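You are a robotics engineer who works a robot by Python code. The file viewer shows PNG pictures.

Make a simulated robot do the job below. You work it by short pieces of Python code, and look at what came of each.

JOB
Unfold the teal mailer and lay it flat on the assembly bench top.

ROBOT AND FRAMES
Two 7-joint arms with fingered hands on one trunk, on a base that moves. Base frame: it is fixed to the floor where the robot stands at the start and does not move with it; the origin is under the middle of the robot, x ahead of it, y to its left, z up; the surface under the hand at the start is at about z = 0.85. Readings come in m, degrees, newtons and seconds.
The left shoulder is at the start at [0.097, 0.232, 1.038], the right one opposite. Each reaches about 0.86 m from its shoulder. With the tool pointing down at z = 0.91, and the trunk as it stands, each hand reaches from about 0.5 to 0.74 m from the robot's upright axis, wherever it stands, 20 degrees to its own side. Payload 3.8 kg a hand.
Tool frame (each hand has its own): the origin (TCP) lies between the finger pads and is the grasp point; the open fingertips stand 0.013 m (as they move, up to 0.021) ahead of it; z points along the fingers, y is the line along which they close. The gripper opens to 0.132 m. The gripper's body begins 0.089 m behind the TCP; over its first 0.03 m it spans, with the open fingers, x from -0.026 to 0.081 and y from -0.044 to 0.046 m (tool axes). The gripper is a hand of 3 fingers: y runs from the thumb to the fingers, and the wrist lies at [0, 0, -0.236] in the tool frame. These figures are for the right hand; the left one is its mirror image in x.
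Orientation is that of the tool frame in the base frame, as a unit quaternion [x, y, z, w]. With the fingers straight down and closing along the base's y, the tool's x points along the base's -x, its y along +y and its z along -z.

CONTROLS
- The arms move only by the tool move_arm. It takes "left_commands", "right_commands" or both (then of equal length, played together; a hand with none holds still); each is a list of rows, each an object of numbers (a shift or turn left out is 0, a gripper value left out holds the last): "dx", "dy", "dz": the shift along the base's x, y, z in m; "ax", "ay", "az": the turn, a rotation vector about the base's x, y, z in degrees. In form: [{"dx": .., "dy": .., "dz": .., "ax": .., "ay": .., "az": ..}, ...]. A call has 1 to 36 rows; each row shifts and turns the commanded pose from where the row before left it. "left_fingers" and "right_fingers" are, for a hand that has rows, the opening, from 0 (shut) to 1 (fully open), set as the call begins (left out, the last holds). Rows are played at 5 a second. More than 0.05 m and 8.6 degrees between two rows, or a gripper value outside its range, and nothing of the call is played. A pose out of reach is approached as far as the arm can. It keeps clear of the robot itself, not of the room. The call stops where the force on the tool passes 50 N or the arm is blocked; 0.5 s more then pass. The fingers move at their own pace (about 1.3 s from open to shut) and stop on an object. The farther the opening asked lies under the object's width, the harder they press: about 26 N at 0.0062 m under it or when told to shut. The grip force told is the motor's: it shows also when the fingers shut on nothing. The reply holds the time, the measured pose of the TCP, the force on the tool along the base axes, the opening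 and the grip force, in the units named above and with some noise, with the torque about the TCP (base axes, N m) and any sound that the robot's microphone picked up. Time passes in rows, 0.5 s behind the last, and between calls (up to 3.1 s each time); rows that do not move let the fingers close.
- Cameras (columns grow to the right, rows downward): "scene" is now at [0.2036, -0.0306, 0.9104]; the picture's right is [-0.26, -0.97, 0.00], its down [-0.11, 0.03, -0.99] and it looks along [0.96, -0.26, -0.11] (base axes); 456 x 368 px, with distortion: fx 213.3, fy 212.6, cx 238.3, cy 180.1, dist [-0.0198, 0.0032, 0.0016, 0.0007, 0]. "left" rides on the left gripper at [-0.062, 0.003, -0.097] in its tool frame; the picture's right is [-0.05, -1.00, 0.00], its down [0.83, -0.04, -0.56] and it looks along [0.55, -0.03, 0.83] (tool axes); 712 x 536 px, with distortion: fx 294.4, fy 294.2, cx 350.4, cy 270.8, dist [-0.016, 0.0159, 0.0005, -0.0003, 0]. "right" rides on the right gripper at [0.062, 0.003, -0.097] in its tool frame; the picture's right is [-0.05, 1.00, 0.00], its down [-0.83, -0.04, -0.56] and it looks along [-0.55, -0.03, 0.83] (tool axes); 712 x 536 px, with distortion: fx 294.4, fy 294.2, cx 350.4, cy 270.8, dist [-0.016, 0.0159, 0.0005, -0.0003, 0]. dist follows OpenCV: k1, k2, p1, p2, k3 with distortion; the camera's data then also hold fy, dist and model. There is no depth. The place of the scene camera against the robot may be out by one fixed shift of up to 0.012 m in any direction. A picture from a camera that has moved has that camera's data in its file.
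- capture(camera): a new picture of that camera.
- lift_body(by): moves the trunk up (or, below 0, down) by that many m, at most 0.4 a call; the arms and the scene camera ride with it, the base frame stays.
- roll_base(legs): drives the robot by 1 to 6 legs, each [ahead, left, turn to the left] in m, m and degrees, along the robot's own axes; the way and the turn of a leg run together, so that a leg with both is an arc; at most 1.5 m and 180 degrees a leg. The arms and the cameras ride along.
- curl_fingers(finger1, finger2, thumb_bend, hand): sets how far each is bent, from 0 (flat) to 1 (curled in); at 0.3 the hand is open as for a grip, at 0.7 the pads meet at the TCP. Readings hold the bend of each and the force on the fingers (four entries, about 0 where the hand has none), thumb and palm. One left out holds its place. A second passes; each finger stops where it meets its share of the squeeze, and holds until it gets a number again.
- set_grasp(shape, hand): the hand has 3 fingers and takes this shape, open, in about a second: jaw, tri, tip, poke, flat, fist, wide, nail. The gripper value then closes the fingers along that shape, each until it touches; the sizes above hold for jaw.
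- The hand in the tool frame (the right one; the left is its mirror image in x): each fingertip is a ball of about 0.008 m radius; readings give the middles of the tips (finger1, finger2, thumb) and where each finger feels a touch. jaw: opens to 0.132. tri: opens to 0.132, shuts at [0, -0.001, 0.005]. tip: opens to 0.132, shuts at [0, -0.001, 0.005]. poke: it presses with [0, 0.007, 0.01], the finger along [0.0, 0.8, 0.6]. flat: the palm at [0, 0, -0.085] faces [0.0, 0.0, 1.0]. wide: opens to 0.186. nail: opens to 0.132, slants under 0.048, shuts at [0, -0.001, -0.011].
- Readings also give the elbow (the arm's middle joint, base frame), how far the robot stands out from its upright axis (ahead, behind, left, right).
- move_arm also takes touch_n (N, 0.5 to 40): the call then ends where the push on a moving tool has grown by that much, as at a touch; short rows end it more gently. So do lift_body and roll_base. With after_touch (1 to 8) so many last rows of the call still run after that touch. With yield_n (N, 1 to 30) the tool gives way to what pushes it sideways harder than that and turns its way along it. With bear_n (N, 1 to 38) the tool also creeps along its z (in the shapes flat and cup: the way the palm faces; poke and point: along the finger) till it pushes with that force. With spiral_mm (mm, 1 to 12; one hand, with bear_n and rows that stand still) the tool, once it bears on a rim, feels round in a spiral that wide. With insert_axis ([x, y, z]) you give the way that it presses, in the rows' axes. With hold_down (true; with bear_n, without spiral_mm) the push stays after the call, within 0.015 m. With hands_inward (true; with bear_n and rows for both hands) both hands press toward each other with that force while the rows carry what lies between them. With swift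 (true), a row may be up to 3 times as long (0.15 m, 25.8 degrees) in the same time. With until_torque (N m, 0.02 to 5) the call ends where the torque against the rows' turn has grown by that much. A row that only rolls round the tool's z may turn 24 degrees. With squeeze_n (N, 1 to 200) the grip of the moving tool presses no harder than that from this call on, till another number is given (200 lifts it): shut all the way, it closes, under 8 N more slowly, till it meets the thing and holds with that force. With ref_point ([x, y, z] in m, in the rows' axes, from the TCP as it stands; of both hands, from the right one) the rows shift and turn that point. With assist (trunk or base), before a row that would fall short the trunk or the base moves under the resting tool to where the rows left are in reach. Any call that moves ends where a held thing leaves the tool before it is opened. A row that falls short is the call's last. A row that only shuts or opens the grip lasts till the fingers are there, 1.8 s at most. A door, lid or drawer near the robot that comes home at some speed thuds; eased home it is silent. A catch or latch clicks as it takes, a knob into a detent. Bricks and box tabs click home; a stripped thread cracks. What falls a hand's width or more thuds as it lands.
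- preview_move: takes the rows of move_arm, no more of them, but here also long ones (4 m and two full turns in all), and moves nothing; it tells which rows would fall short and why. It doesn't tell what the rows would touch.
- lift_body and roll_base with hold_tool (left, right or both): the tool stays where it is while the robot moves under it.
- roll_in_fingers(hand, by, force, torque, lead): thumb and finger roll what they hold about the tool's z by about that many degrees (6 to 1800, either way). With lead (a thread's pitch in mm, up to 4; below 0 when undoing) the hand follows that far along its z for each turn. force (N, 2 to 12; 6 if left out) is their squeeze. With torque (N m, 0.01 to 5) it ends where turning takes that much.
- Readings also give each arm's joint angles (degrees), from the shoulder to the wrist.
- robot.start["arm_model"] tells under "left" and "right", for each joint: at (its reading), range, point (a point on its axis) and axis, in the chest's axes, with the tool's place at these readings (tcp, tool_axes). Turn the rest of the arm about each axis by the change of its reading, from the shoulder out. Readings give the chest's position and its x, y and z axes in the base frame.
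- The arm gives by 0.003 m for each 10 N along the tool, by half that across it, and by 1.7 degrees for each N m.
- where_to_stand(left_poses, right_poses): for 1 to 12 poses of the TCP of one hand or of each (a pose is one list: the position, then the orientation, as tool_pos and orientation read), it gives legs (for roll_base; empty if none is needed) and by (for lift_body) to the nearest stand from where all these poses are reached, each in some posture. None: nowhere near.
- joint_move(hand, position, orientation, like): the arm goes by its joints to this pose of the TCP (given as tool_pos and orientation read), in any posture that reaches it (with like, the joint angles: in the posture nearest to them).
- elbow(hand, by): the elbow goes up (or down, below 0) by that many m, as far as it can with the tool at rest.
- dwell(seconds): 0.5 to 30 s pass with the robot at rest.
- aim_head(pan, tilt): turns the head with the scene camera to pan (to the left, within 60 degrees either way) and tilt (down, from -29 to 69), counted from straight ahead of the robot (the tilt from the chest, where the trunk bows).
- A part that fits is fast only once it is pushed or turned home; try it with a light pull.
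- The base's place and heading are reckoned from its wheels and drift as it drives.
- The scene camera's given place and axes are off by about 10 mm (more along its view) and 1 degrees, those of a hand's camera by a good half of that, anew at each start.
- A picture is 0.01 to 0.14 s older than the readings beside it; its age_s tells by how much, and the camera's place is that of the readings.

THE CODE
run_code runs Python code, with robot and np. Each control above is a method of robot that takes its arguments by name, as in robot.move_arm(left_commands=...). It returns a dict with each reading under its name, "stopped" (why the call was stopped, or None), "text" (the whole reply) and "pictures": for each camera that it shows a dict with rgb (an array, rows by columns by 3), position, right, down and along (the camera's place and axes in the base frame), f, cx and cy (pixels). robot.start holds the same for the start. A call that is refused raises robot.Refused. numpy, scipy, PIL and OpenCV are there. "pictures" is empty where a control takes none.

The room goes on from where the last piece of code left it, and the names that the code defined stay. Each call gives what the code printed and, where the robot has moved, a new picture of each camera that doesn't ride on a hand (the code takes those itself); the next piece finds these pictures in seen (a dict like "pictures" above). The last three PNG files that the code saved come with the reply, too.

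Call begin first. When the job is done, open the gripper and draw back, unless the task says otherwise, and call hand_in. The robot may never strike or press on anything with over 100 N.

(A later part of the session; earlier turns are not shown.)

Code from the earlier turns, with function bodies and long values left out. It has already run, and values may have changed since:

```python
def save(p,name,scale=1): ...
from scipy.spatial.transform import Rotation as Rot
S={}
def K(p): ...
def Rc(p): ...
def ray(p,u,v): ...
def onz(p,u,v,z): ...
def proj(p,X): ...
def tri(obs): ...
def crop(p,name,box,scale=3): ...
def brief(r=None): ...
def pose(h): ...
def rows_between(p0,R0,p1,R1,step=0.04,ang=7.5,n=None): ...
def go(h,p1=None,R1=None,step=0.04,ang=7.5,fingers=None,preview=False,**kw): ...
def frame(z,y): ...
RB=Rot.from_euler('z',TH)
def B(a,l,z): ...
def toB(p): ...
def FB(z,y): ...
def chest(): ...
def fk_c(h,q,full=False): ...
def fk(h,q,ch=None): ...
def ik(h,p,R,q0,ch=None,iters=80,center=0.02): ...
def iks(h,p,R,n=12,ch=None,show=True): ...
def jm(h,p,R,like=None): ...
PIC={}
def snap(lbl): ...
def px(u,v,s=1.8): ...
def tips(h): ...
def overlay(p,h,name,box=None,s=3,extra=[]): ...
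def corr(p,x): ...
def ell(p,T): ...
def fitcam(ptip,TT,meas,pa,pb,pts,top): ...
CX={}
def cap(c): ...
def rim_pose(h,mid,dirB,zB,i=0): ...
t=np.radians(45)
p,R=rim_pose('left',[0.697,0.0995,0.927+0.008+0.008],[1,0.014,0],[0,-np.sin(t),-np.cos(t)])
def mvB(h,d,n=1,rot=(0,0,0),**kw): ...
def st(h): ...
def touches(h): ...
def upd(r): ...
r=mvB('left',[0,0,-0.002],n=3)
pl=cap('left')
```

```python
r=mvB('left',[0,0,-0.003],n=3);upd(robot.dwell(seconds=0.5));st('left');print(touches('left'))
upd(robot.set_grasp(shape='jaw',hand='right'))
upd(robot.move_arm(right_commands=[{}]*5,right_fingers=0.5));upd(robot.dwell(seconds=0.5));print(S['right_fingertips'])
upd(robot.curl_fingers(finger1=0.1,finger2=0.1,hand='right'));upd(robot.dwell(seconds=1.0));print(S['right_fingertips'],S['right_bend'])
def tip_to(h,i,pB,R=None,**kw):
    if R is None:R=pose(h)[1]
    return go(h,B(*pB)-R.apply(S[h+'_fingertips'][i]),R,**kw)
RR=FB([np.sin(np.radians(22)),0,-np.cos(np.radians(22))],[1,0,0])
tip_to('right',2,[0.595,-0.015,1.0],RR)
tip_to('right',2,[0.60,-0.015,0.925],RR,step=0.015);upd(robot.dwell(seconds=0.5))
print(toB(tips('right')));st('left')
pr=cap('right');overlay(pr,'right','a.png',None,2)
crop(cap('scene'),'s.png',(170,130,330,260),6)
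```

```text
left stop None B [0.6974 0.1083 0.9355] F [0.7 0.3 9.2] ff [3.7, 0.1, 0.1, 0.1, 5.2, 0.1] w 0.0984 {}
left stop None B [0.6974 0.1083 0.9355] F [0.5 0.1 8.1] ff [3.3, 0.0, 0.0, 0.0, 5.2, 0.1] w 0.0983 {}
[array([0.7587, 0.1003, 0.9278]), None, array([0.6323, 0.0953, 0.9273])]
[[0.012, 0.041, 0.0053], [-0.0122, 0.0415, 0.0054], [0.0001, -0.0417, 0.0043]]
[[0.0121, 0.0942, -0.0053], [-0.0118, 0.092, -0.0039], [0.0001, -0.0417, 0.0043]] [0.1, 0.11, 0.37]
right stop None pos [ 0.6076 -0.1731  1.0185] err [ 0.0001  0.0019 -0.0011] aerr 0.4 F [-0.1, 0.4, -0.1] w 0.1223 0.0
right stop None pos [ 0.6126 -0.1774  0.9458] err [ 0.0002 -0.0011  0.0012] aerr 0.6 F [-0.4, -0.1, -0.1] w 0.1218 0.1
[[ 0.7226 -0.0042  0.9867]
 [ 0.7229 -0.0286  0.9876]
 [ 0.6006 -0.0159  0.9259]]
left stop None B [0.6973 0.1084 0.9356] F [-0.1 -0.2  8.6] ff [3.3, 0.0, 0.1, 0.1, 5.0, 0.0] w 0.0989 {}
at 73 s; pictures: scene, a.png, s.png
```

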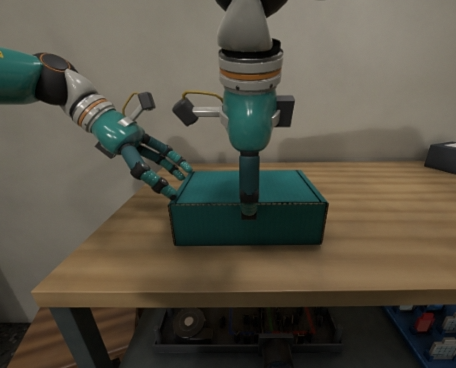

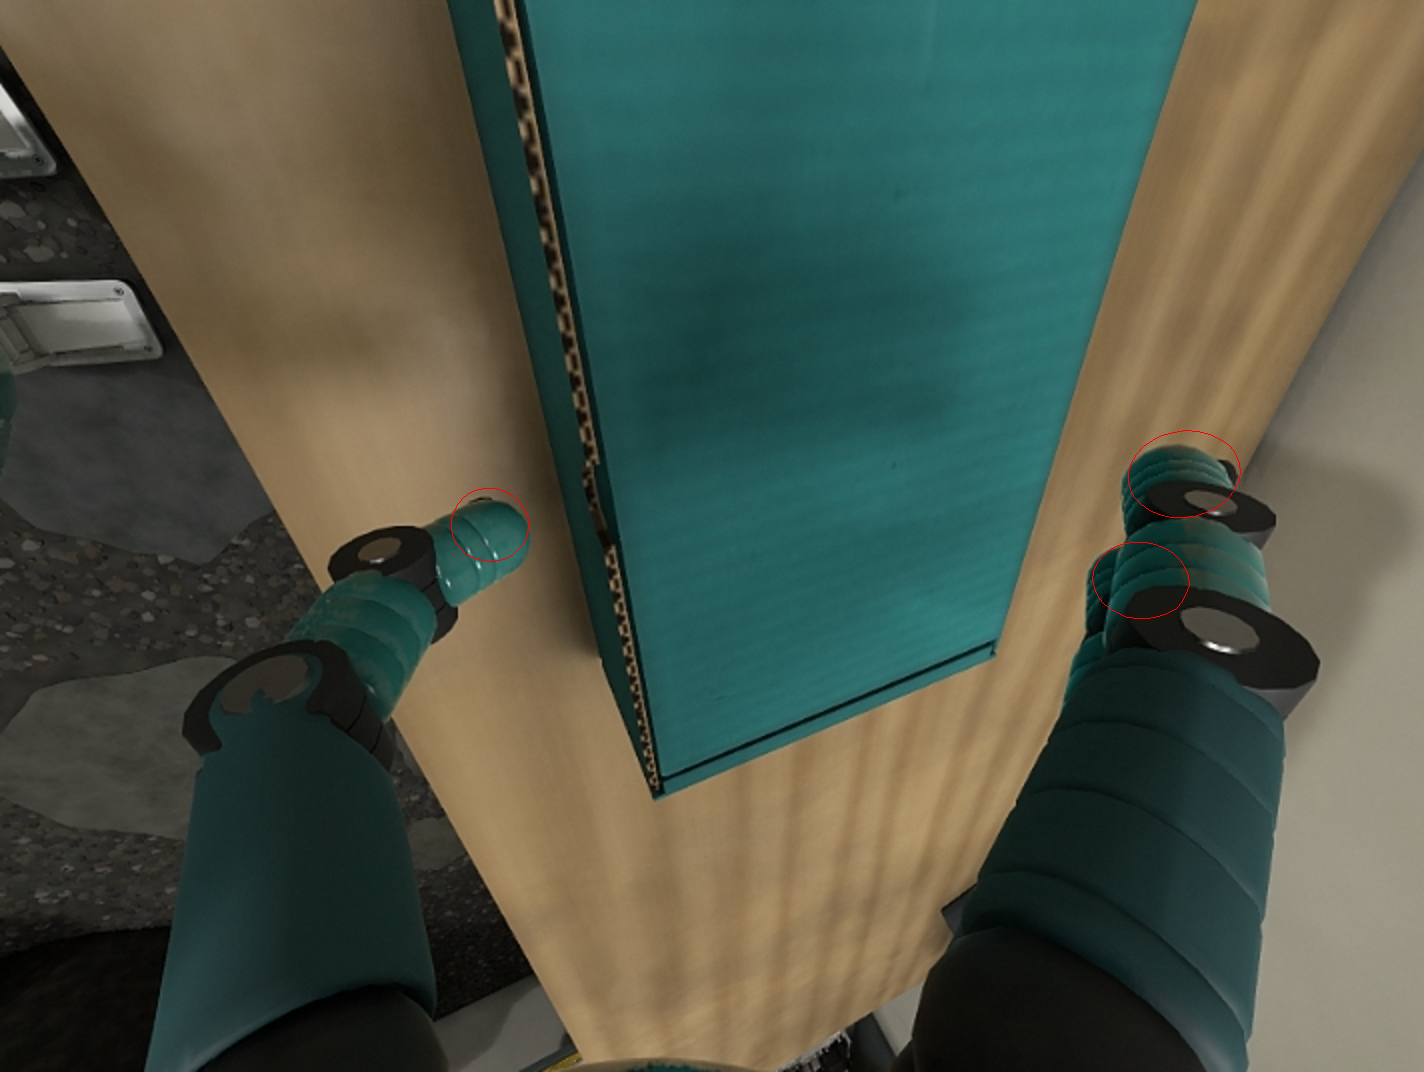

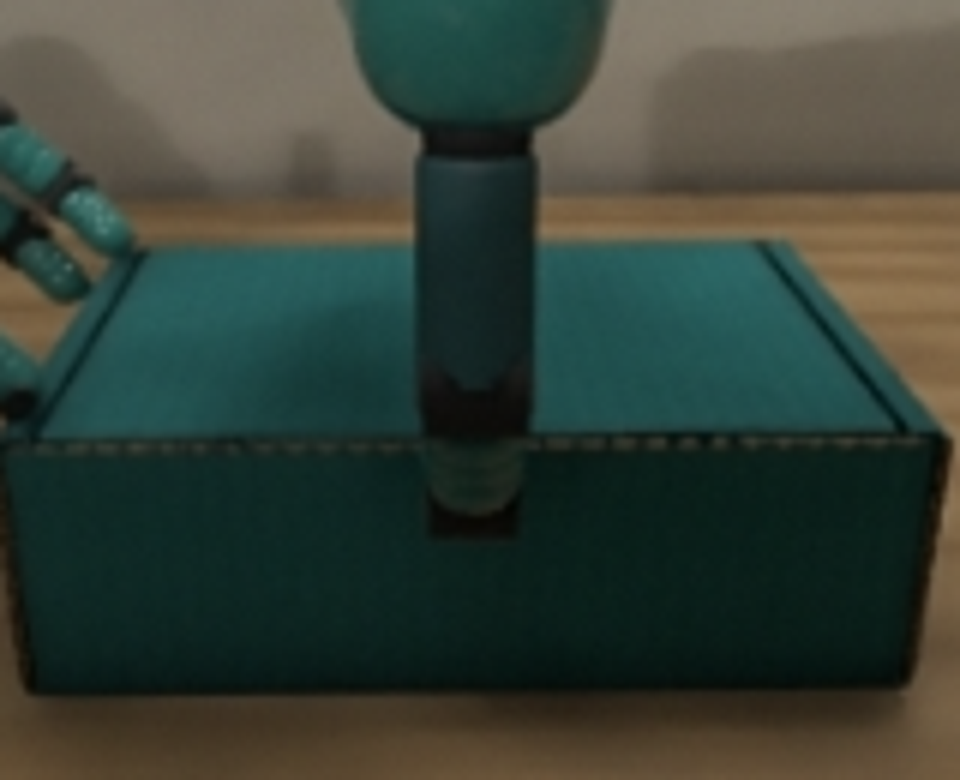

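```python
for i in range(4):
    upd(robot.dwell(seconds=0.5))
    for h in('right','left'):
        q=robot.capture(camera=h)['pictures'][h];p,R=pose(h)
        print(h,toB(p),R.inv().apply(q['position']-p),R.inv().apply(q['along']),S[h+'_fingertips'][2],S['chest position'])
pr=cap('right');overlay(pr,'right','a.png',(200,190,360,320),6)
for n,uv in dict(nL=(592,463),nR=(612,549),FR=(654,799),BR=(996,655),e0=(505,0)).items(): print(n,toB(onz(pr,*px(*uv,2),0.926)))
```

```text
right [ 0.6376 -0.0161  0.9459] [ 0.0604  0.002  -0.0972] [-0.5556 -0.0311  0.8309] [0.0001, -0.0417, 0.0043] [0.115, -0.0279, 1.1788]
left [0.6973 0.1084 0.9356] [-0.0614  0.0018 -0.0959] [ 0.5541 -0.028   0.832 ] [0.0003, -0.0588, 0.0037] [0.115, -0.0279, 1.1788]
right [ 0.6376 -0.0161  0.946 ] [ 0.0603  0.0021 -0.0972] [-0.5546 -0.0326  0.8316] [0.0001, -0.0417, 0.0043] [0.115, -0.0279, 1.1788]
left [0.6973 0.1084 0.9356] [-0.0614  0.0018 -0.0959] [ 0.5541 -0.028   0.832 ] [0.0003, -0.0588, 0.0037] [0.115, -0.0279, 1.1788]
right [ 0.6376 -0.0161  0.946 ] [ 0.0603  0.0021 -0.0972] [-0.5546 -0.0324  0.8315] [0.0001, -0.0417, 0.0043] [0.115, -0.0279, 1.1788]
left [0.6973 0.1085 0.9357] [-0.0613  0.0018 -0.0958] [ 0.5531 -0.0281  0.8327] [0.0003, -0.0588, 0.0037] [0.115, -0.0279, 1.1788]
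right [ 0.6375 -0.0162  0.9459] [ 0.0604  0.002  -0.0971] [-0.5556 -0.0311  0.8309] [0.0001, -0.0417, 0.0043] [0.115, -0.0279, 1.1787]
left [0.6972 0.1083 0.9357] [-0.0613  0.0017 -0.0958] [ 0.5531 -0.0275  0.8326] [0.0003, -0.0588, 0.0037] [0.115, -0.0279, 1.1787]
nL [ 0.6245 -0.0064  0.926 ]
nR [ 0.6259 -0.0299  0.926 ]
FR [ 0.6264 -0.135   0.926 ]
BR [ 0.7743 -0.1277  0.926 ]
e0 [0.6232 0.0696 0.926 ]
at 75 s; pictures: scene, a.png
```

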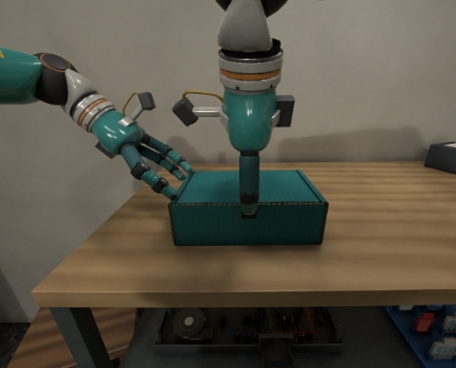

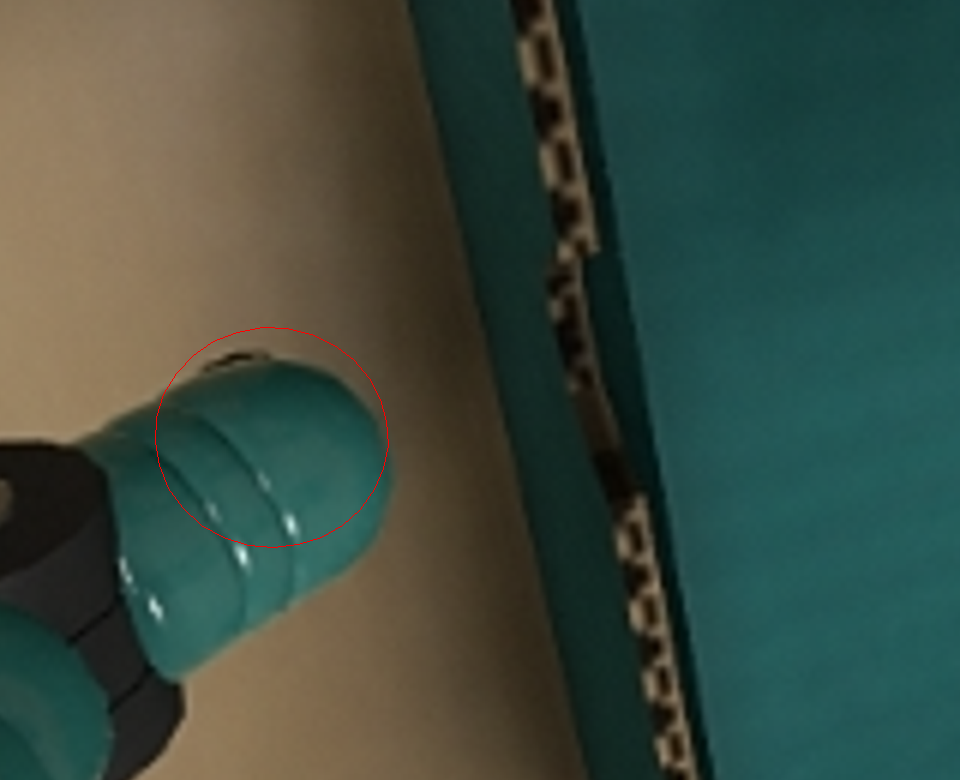

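```python
MO={'right':np.array([0.062,0.003,-0.097]),'left':np.array([-0.062,0.003,-0.097])}
for h,key,p0,q0 in(('right','r',[0.5294,-0.3471,1.1001],[0.781,0.6,0.108,0.136]),('left','l2',[0.7048,-0.081,0.972],[0.765,0.59,-0.203,0.156]),('right','a',[0.5555,-0.1643,1.0586],FB([0,0,-1],[0,1,0]).as_quat())):
    R=Rot.from_quat(q0);print(h,R.inv().apply(PIC[key]['position']-np.array(p0)))
for h in MO:
    q=robot.start
    print(h,[Rot.from_quat(S[h+'_orientation']).inv().apply(robot.capture(camera=h)['pictures'][h][k]) for k in('right','down','along')])
```

```text
right [ 0.0631  0.0012 -0.0982]
left [-0.0625  0.0031 -0.097 ]
right [ 0.0633  0.0037 -0.0985]
right [array([-0.0534,  0.9985,  0.0017]), array([-0.8298, -0.0434, -0.5565]), array([-0.5556, -0.0311,  0.8309])]
left [array([-0.0531, -0.9985,  0.0022]), array([ 0.8315, -0.0456, -0.5538]), array([ 0.5531, -0.0275,  0.8326])]
at 75 s; pictures: none, as the robot has not moved
```

```python
CA={'right':np.array([[-0.0528,0.9986,0.0005],[-0.8303,-0.0437,-0.5556],[-0.5548,-0.0298,0.8314]]),'left':np.array([[-0.0528,-0.9986,0.0005],[0.8303,-0.0437,-0.5556],[0.5548,-0.0298,0.8314]])}
CX['right'][:3]+=CA['right']@np.array([0.0011,-0.0018,-0.0012]);CX['left'][:3]+=CA['left']@np.array([-0.0005,0.0001,0])
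TP={}
def cap(c):
    p=robot.capture(camera=c)['pictures'][c]
    if c in MO:
        R=Rot.from_matrix(Rc(p).T@CA[c]);TP[c]=(np.array(p['position'])-R.apply(MO[c]),R)
    return corr(p,CX[c]) if c in CX else p
def pose(h,true=True):
    cap(h);return TP[h][0].copy(),TP[h][1]
pr=cap('right');overlay(pr,'right','a.png',(200,190,360,320),6)
print(toB(tips('right')),toB(tips('left')),touches('left'))
for n,uv in dict(nL=(592,463),nR=(612,549),FR=(654,799),BR=(996,655),e0=(505,0)).items(): print(n,toB(onz(pr,*px(*uv,2),0.926)))
```

```text
[[ 0.7214 -0.006   0.9864]
 [ 0.7217 -0.0303  0.9873]
 [ 0.5993 -0.0177  0.9258]] [[0.7552 0.1015 0.9361]
 [0.7528 0.1176 0.9184]
 [0.6378 0.0994 0.9355]] [array([0.7585, 0.0985, 0.9254]), None, array([0.6314, 0.0957, 0.926 ])]
nL [ 0.6225 -0.0055  0.926 ]
nR [ 0.6238 -0.0291  0.926 ]
FR [ 0.6243 -0.1346  0.926 ]
BR [ 0.7728 -0.1273  0.926 ]
e0 [0.6212 0.0708 0.926 ]
at 75 s; pictures: a.png
```

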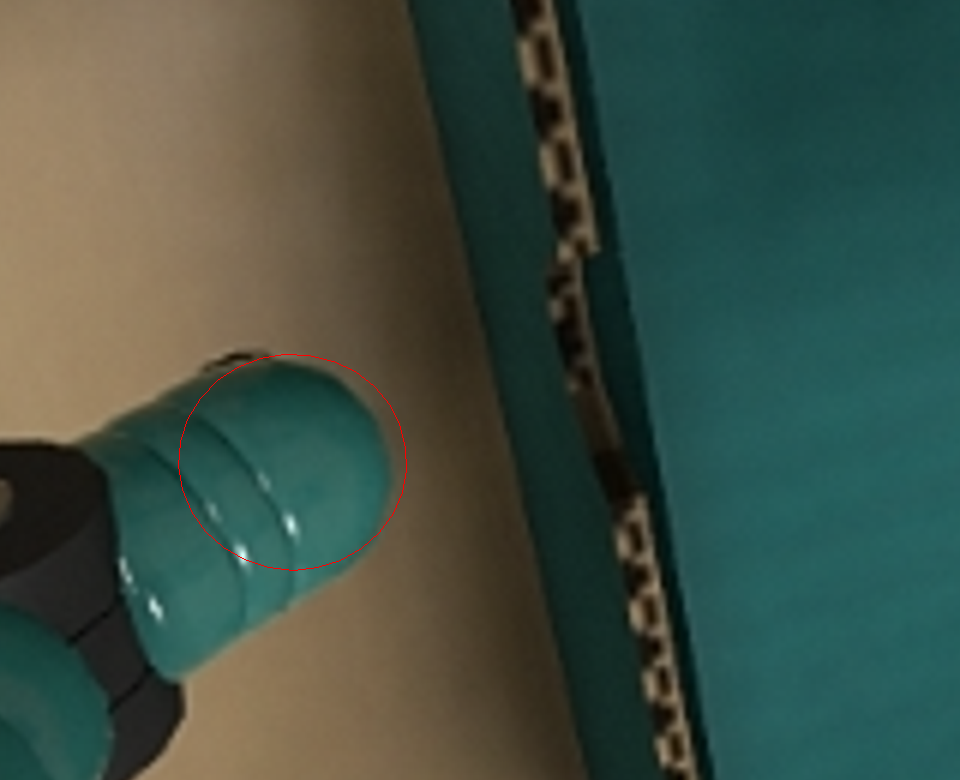

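```python
tip_to('right',2,[0.610,-0.0173,0.9228],RR,step=0.01)
print(toB(tips('right'))[2])
r=mvB('right',[0.012,0,0],n=12,touch_n=2.5);print(toB(tips('right'))[2],touches('right'),S['right_fingertips'][2]);st('left')
pr=cap('right');overlay(pr,'right','a.png',(200,190,360,320),6)
```

```text
right stop None pos [ 0.622  -0.1807  0.9421] err [ 0.0005  0.0003 -0.0003] aerr 0.3 F [0.0, 0.1, -0.1] w 0.1224 0.1
[ 0.6104 -0.0169  0.9226]
right stop stopped in row 12 (right hand): the force on the tool changed by as much as was asked; the commanded pose now lies on the row's line, as far along as the tool got B [ 0.6619 -0.0166  0.9418] F [-0.5  0.4  0. ] ff [0.1, 0.0, 0.0, 0.0, 0.3, 0.0] w 0.123 {}
[ 0.6216 -0.0172  0.9247] [None, None, array([ 0.6308, -0.0184,  0.924 ])] [0.0007, -0.043, 0.0042]
left stop stopped in row 12 (right hand): the force on the tool changed by as much as was asked; the commanded pose now lies on the row's line, as far along as the tool got B [0.6961 0.1089 0.9345] F [0.6 0.7 0.7] ff [0.0, 0.0, 0.1, 0.0, 1.2, 0.0] w 0.0983 {}
at 79 s; pictures: scene, a.png
```

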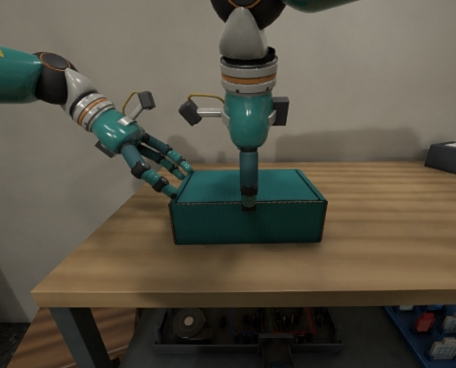

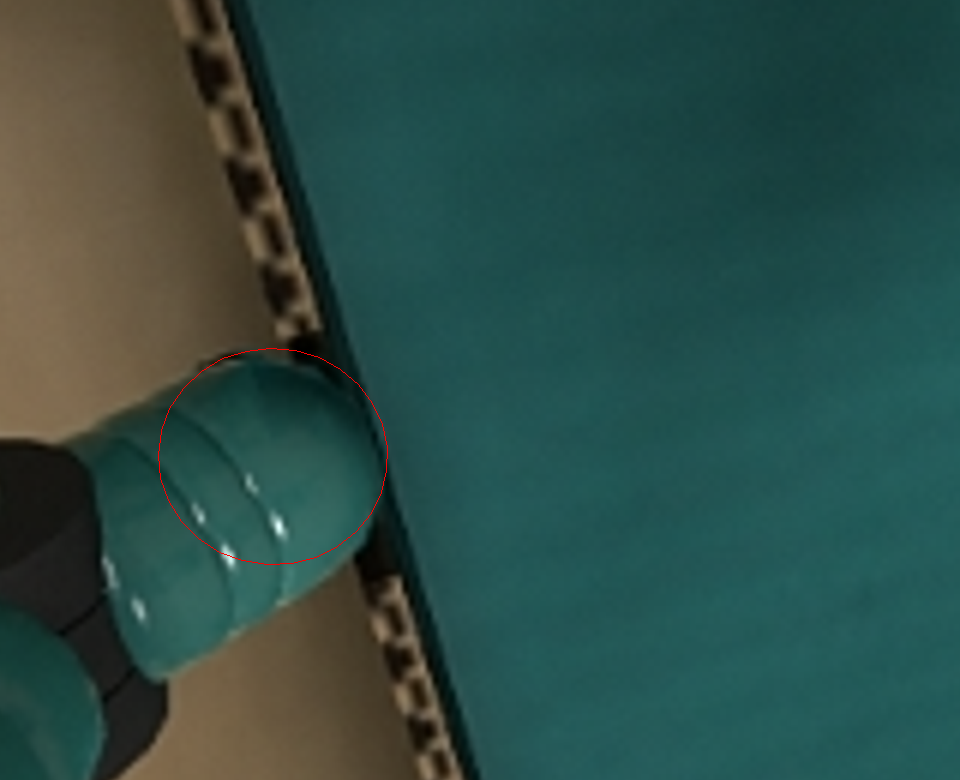

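```python
mvB('right',[-0.012,0,0.0],n=3);mvB('right',[0,0,0.06],n=3)
upd(robot.set_grasp(shape='wide',hand='right'));upd(robot.dwell(seconds=1.0));print(S['right_fingertips'])
R0=FB([0,0,-1],[1,0,0])
go('right',B(0.703,-0.017,0.985),R0,step=0.02,ang=5)
upd(robot.move_arm(right_commands=[{}]*3,right_fingers=0.88));upd(robot.dwell(seconds=.5));print(S['right_fingertips'],S['right_grip_width'])
pr=cap('right');overlay(pr,'right','a.png',None,2)
pl=cap('left');overlay(pl,'left','b.png',(80,130,620,400),2.5);st('left')
```

```text
right stop None B [ 0.6487 -0.0179  0.9418] F [-0.3 -0.4 -0.1] ff [0.0, 0.0, 0.0, 0.0, 0.0, 0.1] w 0.1227 {}
right stop None B [ 0.6482 -0.0178  1.0011] F [-0.5 -0.9  0.1] ff [0.0, 0.0, 0.0, 0.0, 0.0, 0.1] w 0.1227 {}
[[0.0115, 0.1013, -0.013], [-0.011, 0.1016, -0.0139], [0.0, -0.1012, -0.0152]]
right stop None pos [ 0.6766 -0.1933  0.9865] err [0.0009 0.0015 0.0015] aerr 0.6 F [-0.1, 0.4, 0.3] w 0.1858 0.0
[[0.0114, 0.0897, -0.0051], [-0.012, 0.0902, -0.005], [0.0002, -0.09, -0.0052]] 0.1622
left stop None B [0.6981 0.1091 0.9347] F [0.4 0.  1.2] ff [1.4, 0.0, 0.0, 0.0, 0.7, 0.0] w 0.0985 {}
at 87 s; pictures: scene, a.png, b.png
```

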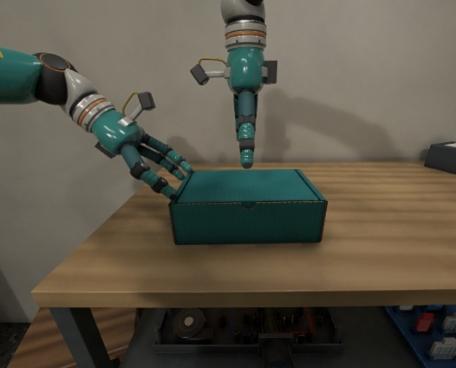

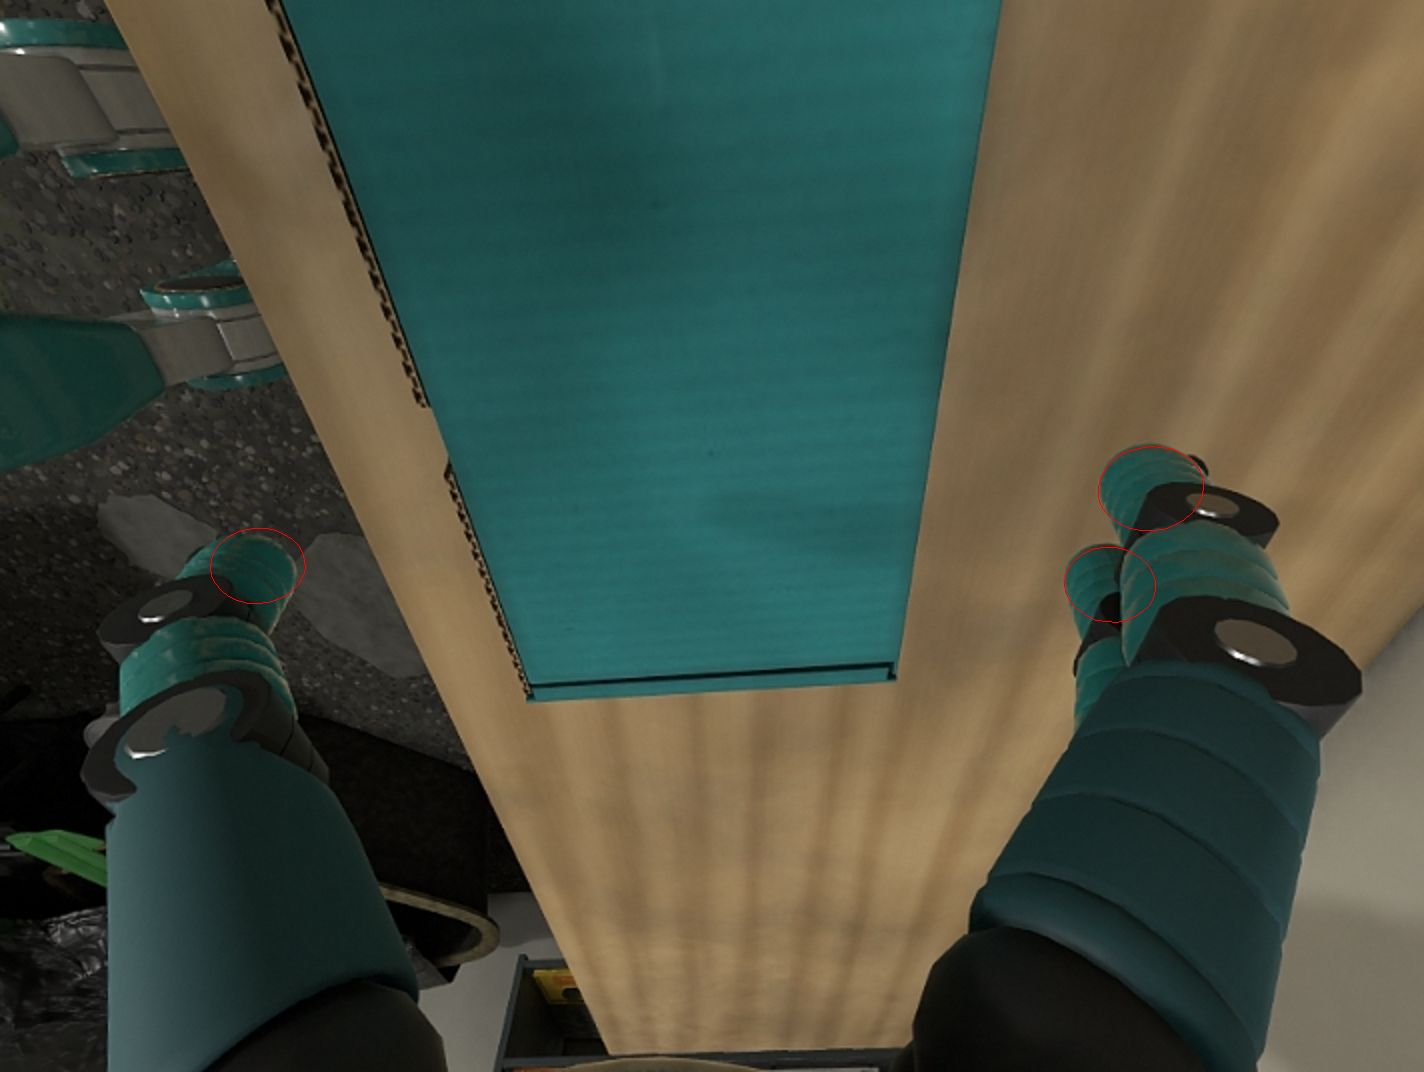

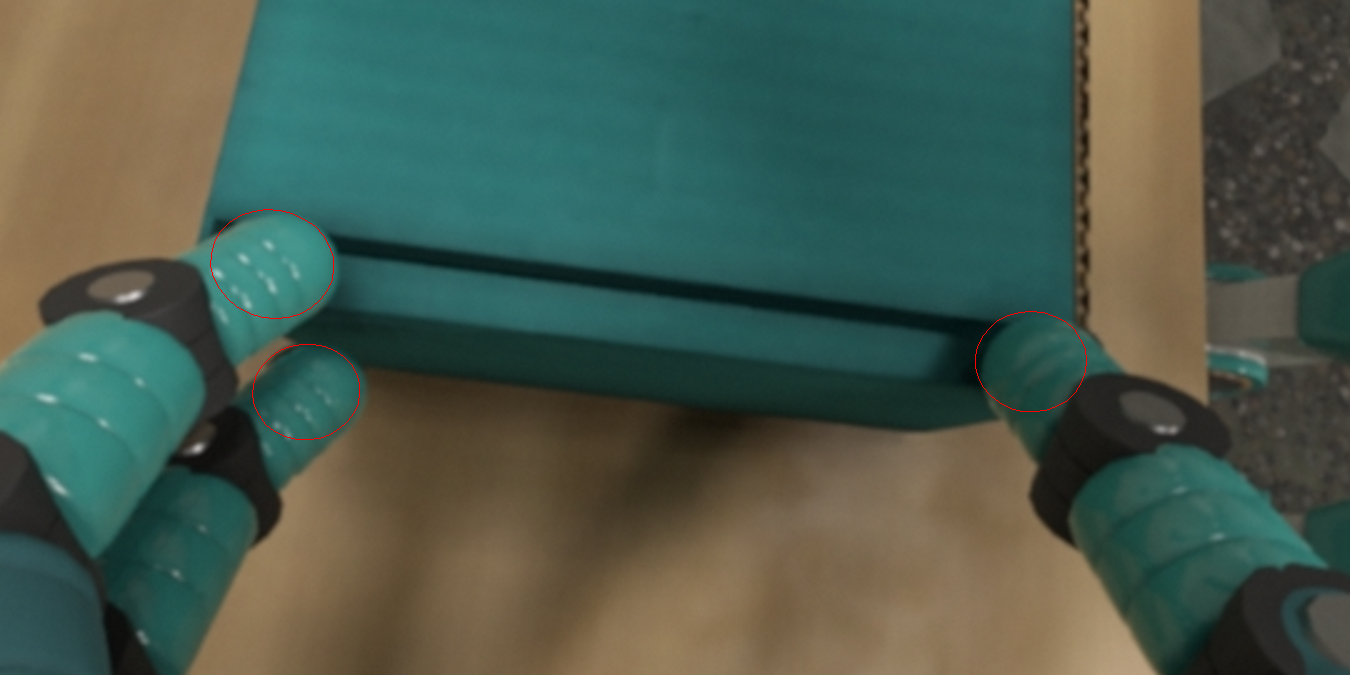

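```python
Q={n:toB(onz(pr,*px(*uv,2),0.926)) for n,uv in dict(nL=(422,406),nR=(449,471),FR=(528,701),BR=(897,681),e0=(270,0),b0=(1001,0),flap=(439,432)).items()}
print(Q)
yaw=np.arctan2(-(Q['e0'][0]-Q['FR'][0]),Q['e0'][1]-Q['FR'][1]);yaw2=np.arctan2(-(Q['b0'][0]-Q['BR'][0]),Q['b0'][1]-Q['BR'][1]);print(np.degrees([yaw,yaw2]))
yaw=(yaw+yaw2)/2
u=np.array([np.cos(yaw),np.sin(yaw),0]);N=(Q['nL']+Q['nR'])/2
print('depth to back',(Q['BR']-N)@u,(Q['b0']-N)@u,'flap',(Q['flap']-N)@u)
mvB('left',[0,0,-0.006],n=6);upd(robot.dwell(seconds=0.5));st('left')
```

```text
{'nL': array([ 0.624 , -0.0058,  0.926 ]), 'nR': array([ 0.6259, -0.0274,  0.926 ]), 'FR': array([ 0.6281, -0.1359,  0.926 ]), 'BR': array([ 0.7803, -0.1282,  0.926 ]), 'e0': array([0.6207, 0.0823, 0.926 ]), 'b0': array([0.7717, 0.0762, 0.926 ]), 'flap': array([ 0.6266, -0.0142,  0.926 ])}
[1.9459 2.4005]
depth to back 0.15096564156640657 0.15015366144884373 flap 0.0017651629083542764
left stop None B [0.6982 0.1086 0.9346] F [ 0.5  2.1 10.5] ff [4.4, 0.0, 0.0, 0.0, 7.2, 0.0] w 0.0985 {}
left stop None B [0.6985 0.1081 0.9347] F [-0.5  1.1 11.4] ff [5.8, 0.0, 0.0, 0.1, 5.6, 0.0] w 0.0986 {}
at 89 s; pictures: scene
```

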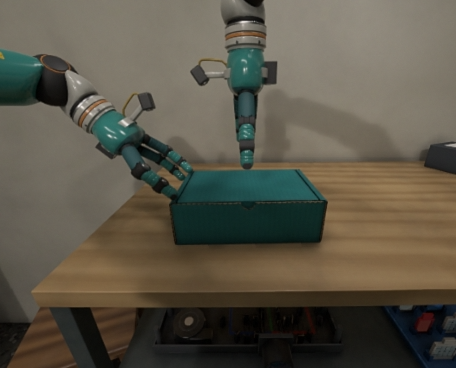

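```python
upd(robot.move_arm(right_commands=[{}]*3,right_fingers=0.845));upd(robot.dwell(seconds=.5));print(S['right_fingertips'],S['right_grip_width'])
Rw=RB*Rot.from_euler('z',yaw)*Rot.from_euler('y',1.0,degrees=True)*frame([0,0,-1],[1,0,0])
M=N+0.0765*u
go('right',B(M[0],M[1],0.945),Rw,step=0.015);go('right',B(M[0],M[1],0.9215),Rw,step=0.005)
upd(robot.dwell(seconds=.5));print(toB(tips('right')),touches('right'));st('right')
pr=cap('right');overlay(pr,'right','a.png',(80,180,620,360),2.5)
```

```text
[[0.0117, 0.0873, -0.0017], [-0.0116, 0.087, -0.0029], [-0.0003, -0.0883, -0.004]] 0.1555
right stop None pos [ 0.6757 -0.1924  0.9456] err [ 0.0008 -0.0012  0.0006] aerr 0.4 F [-0.2, 0.3, -0.7] w 0.1555 0.0
right stop None pos [ 0.6738 -0.1906  0.9221] err [-0.0012  0.0006  0.0006] aerr 0.2 F [0.1, -0.3, 0.3] w 0.1555 0.0
[[ 0.787   0.0013  0.9226]
 [ 0.7875 -0.022   0.9238]
 [ 0.612  -0.0168  0.928 ]] []
right stop None B [ 0.7013 -0.0149  0.9215] F [-0.2 -0.4  0.1] ff [0.1, 0.0, 0.0, 0.0, 0.1, 0.1] w 0.1555 {}
at 94 s; pictures: scene, a.png
```

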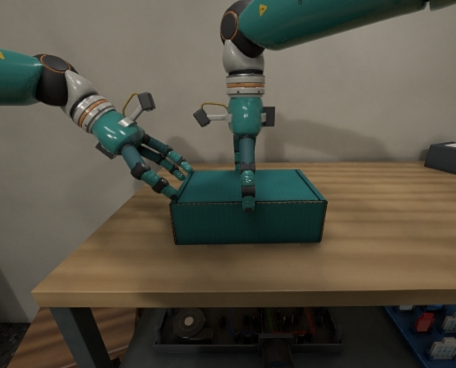

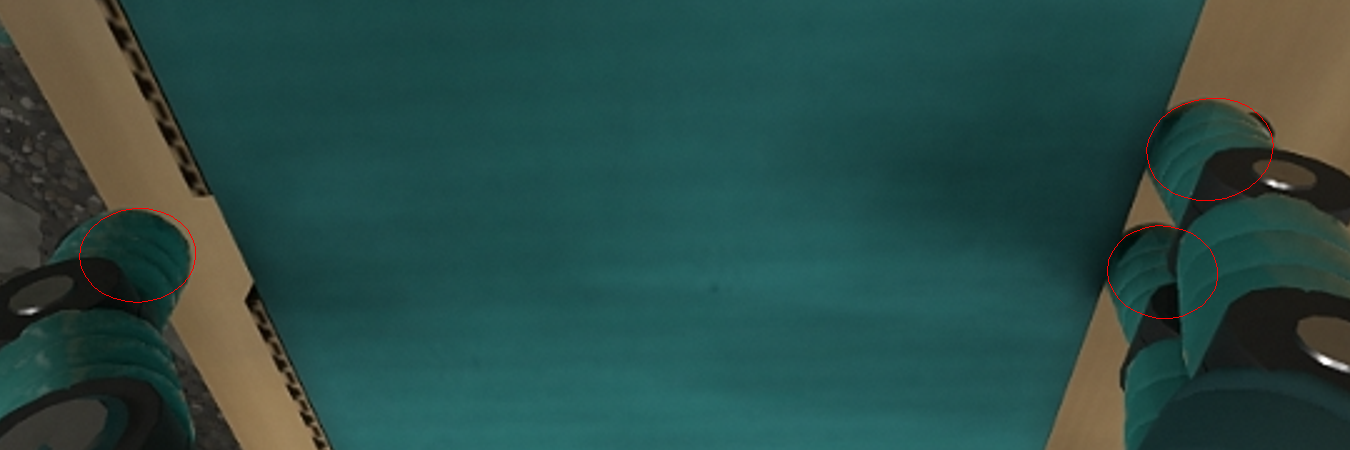

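```python
mvB('right',[0.002,0,-0.0025],n=2)
upd(robot.move_arm(right_commands=[{}]*5,right_fingers=0.0,squeeze_n=7));upd(robot.dwell(seconds=1));st('right');st('left')
print(toB(tips('right')),touches('right'),S['right_grip_force'])
pr=cap('right');overlay(pr,'right','a.png',(80,180,620,360),2.5)
```

```text
right stop None B [ 0.7031 -0.014   0.919 ] F [-0.1 -0.4 -0.9] ff [0.0, 0.0, 0.0, 0.0, 0.1, 0.0] w 0.1555 {}
right stop None B [ 0.7037 -0.0147  0.9183] F [2.9 0.5 0.7] ff [3.7, 3.1, 0.1, 0.0, 4.7, 0.0] w 0.1488 {}
left stop None B [0.6984 0.1079 0.9356] F [-1.9  1.  10.4] ff [5.9, 0.0, 0.0, 0.1, 4.9, 0.0] w 0.0996 {}
[[ 0.784   0.0001  0.9171]
 [ 0.7862 -0.0236  0.9177]
 [ 0.6221 -0.017   0.9197]] [array([0.7778, 0.0005, 0.9245]), array([ 0.779 , -0.0238,  0.9239]), array([ 0.6294, -0.0174,  0.921 ])] 6.9
at 97 s; pictures: scene, a.png
```

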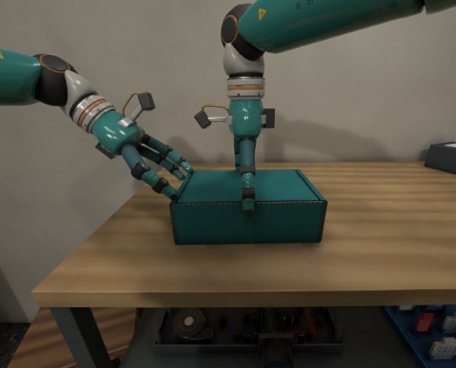

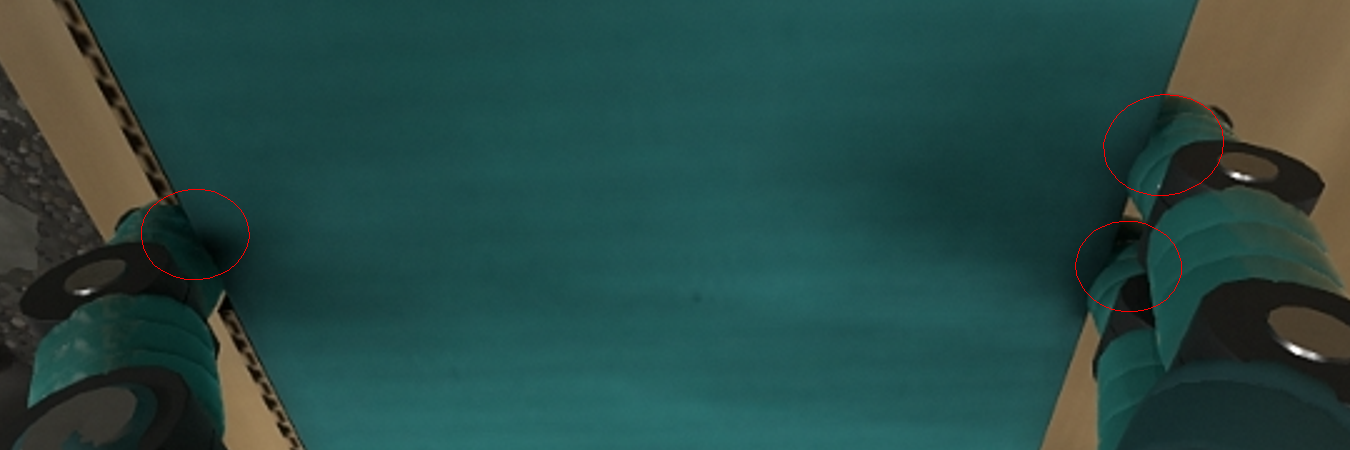

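```python
def arc(h,cB,axB,deg,n,**kw):
    p,R=pose(h);c=B(*cB);ax=B(*axB);ax=ax/np.linalg.norm(ax);rows=[];dR=Rot.from_rotvec(ax*np.radians(deg/n));w=ax*deg/n
    for i in range(n):
        p2=c+dR.apply(p-c);d=p2-p;p=p2;rows.append(dict(dx=d[0],dy=d[1],dz=d[2],ax=w[0],ay=w[1],az=w[2]))
    if kw.pop('preview',False): print(robot.preview_move(**{h+'_commands':rows})['text']);return
    r=upd(robot.move_arm(**{h+'_commands':rows},**kw));st(h);return r
v=np.array([-np.sin(yaw),np.cos(yaw),0]);HG=np.array([0.7775,-0.0117,0.9245])
r=arc('right',HG,v,6,10);st('left');print(toB(tips('right')),touches('right'),S['right_grip_force'])
crop(cap('scene'),'s.png',(150,130,350,260),6)
```

```text
right stop None B [ 0.7035 -0.0138  0.9254] F [ 2.7 -1.8 -0.9] ff [3.8, 3.7, 0.1, 0.0, 4.5, 0.0] w 0.1488 {}
left stop None B [0.6986 0.1078 0.9355] F [-1.6  1.4 11.9] ff [5.7, 0.0, 0.0, 0.0, 5.3, 0.0] w 0.0995 {}
[[ 0.7841 -0.0004  0.9166]
 [ 0.7863 -0.0241  0.9171]
 [ 0.6244 -0.0174  0.935 ]] [array([ 0.7781, -0.0007,  0.9252]), array([ 0.7787, -0.0243,  0.9243]), array([ 0.6315, -0.0167,  0.9367])] 7.1
at 99 s; pictures: scene, s.png
```

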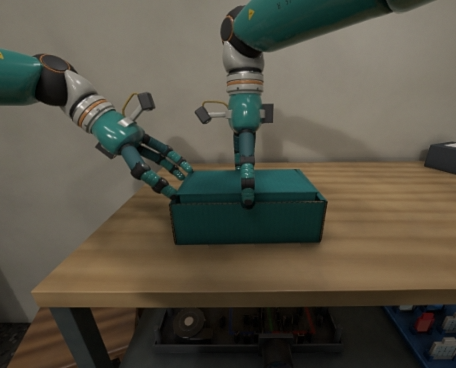

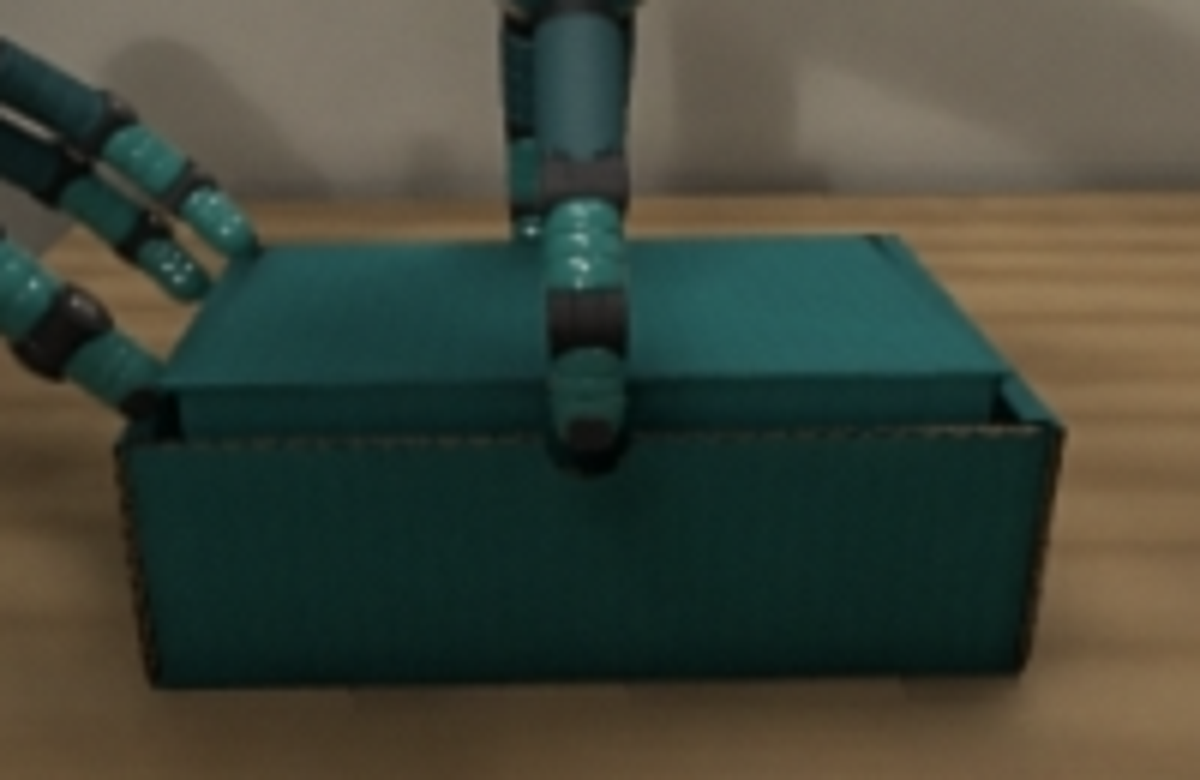

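```python
PV=np.array([0.785,-0.012,0.918])
arc('right',PV,v,34,20,preview=True)
r=arc('right',PV,v,14,14);st('left');print(toB(tips('right')),touches('right'),S['right_grip_force'])
crop(cap('scene'),'s.png',(150,110,350,260),6)
```

```text
right hand would fall short: row 14, 20 (row 14: the arm is stretched; short by 0.003 m and 2.0 degrees; no clear posture reaches the last pose from here; it does with the base 0.2 m ahead and 0.0 to the left; with assist the robot looks for a place from which the rows are in reach)
right fingertips at the last pose, as now bent (base frame): [[0.757, -0.198, 0.916], [0.753, -0.221, 0.915], [0.636, -0.183, 1.022]]
right stop None B [ 0.6944 -0.0206  0.9349] F [ 4.9 -4.4  0. ] ff [4.4, 1.9, 0.1, 0.0, 1.3, 0.1] w 0.1468 {}
left stop None B [0.6956 0.1068 0.9332] F [-1.4  1.9 10.2] ff [0.0, 0.1, 0.1, 0.0, 11.0, 0.0] w 0.0992 {}
[[ 0.7731 -0.0072  0.9178]
 [ 0.772  -0.031   0.9181]
 [ 0.6159 -0.0227  0.9526]] [array([ 0.7664, -0.0067,  0.923 ]), array([ 0.7645, -0.0306,  0.9222]), array([ 0.6212, -0.0232,  0.9475])] 7.2
at 103 s; pictures: scene, s.png
```

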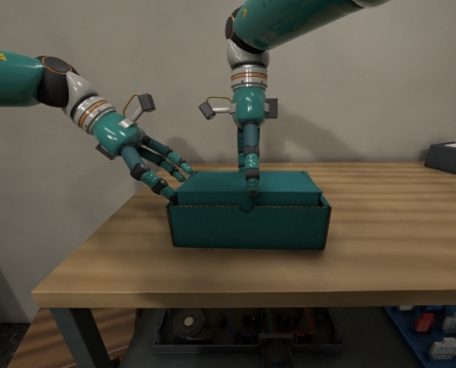

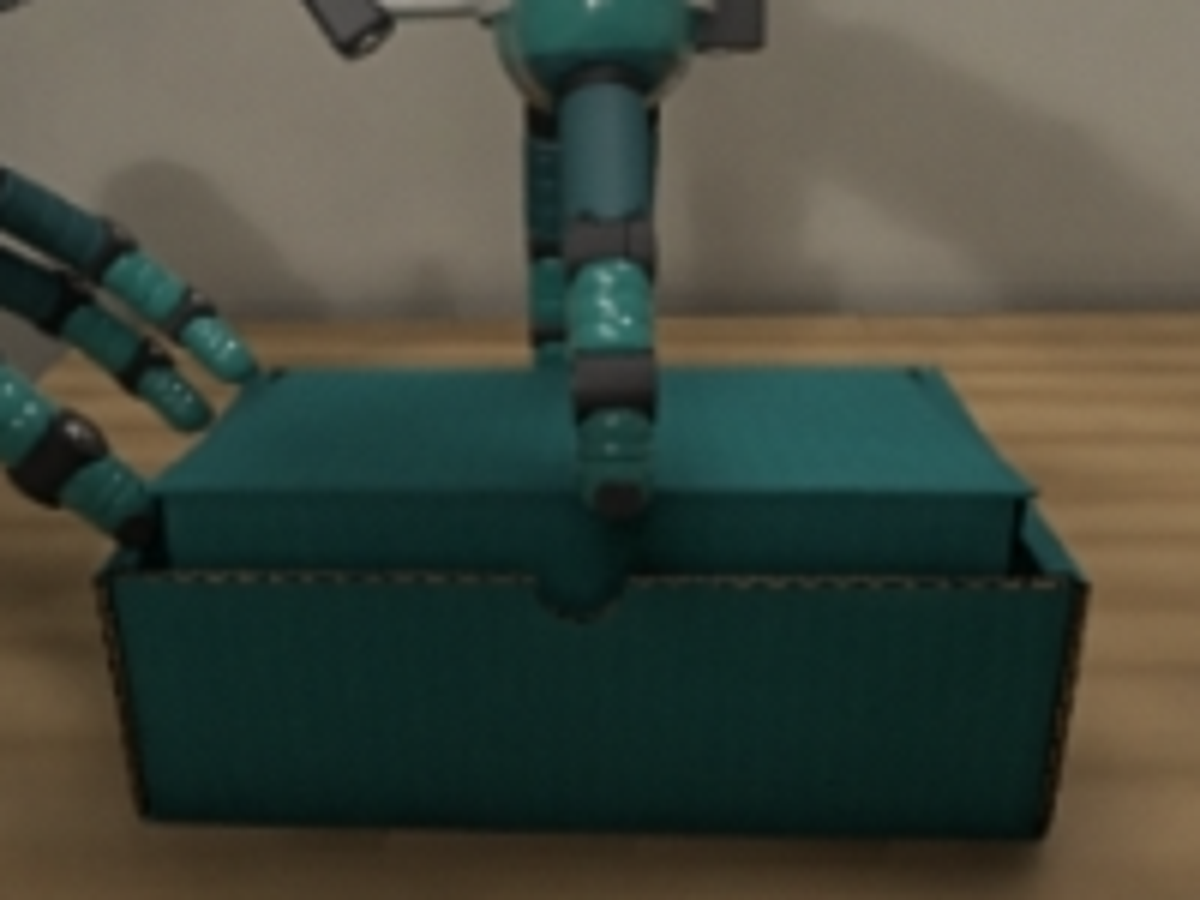

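```python
brief()
upd(robot.move_arm(right_commands=[{}]*5,right_fingers=0.95));st('right');st('left')
p,R=pose('right');go('right',p+B(-0.01,0,0.07),step=0.015)
crop(cap('scene'),'s.png',(150,110,350,260),6)
pl=cap('left');overlay(pl,'left','b.png',None,2)
```

```text
stop None t 102.7
left [ 0.6999 -0.0732  0.9332] [ 0.692  0.608 -0.32   0.222] F [-0.9, 2.2, 10.2] w 0.0992 g 0.0 J [71.9, 49.8, -58.9, 69.1, -60.1, 65.1, -151.7]
right [ 0.6665 -0.1961  0.9349] [ 0.781  0.615 -0.067 -0.085] F [3.6, -5.5, 0.0] w 0.1468 g 7.2 J [100.3, 5.2, -76.8, 11.4, -81.7, 98.3, -154.9]
right stop None B [ 0.6937 -0.0225  0.9365] F [-0.6  0.3 -0.3] ff [0.0, 0.0, 0.0, 0.0, 0.0, 0.0] w 0.1772 {}
left stop None B [0.6949 0.1069 0.9339] F [-3.4 -0.4 10.2] ff [0.0, 0.0, 0.1, 0.1, 10.7, 0.0] w 0.0982 {}
right stop None pos [ 0.654  -0.1914  1.0069] err [-0.0001  0.0042 -0.0002] aerr 1.3 F [0.6, 0.0, -0.3] w 0.1773 0.1
at 107 s; pictures: scene, s.png, b.png
```

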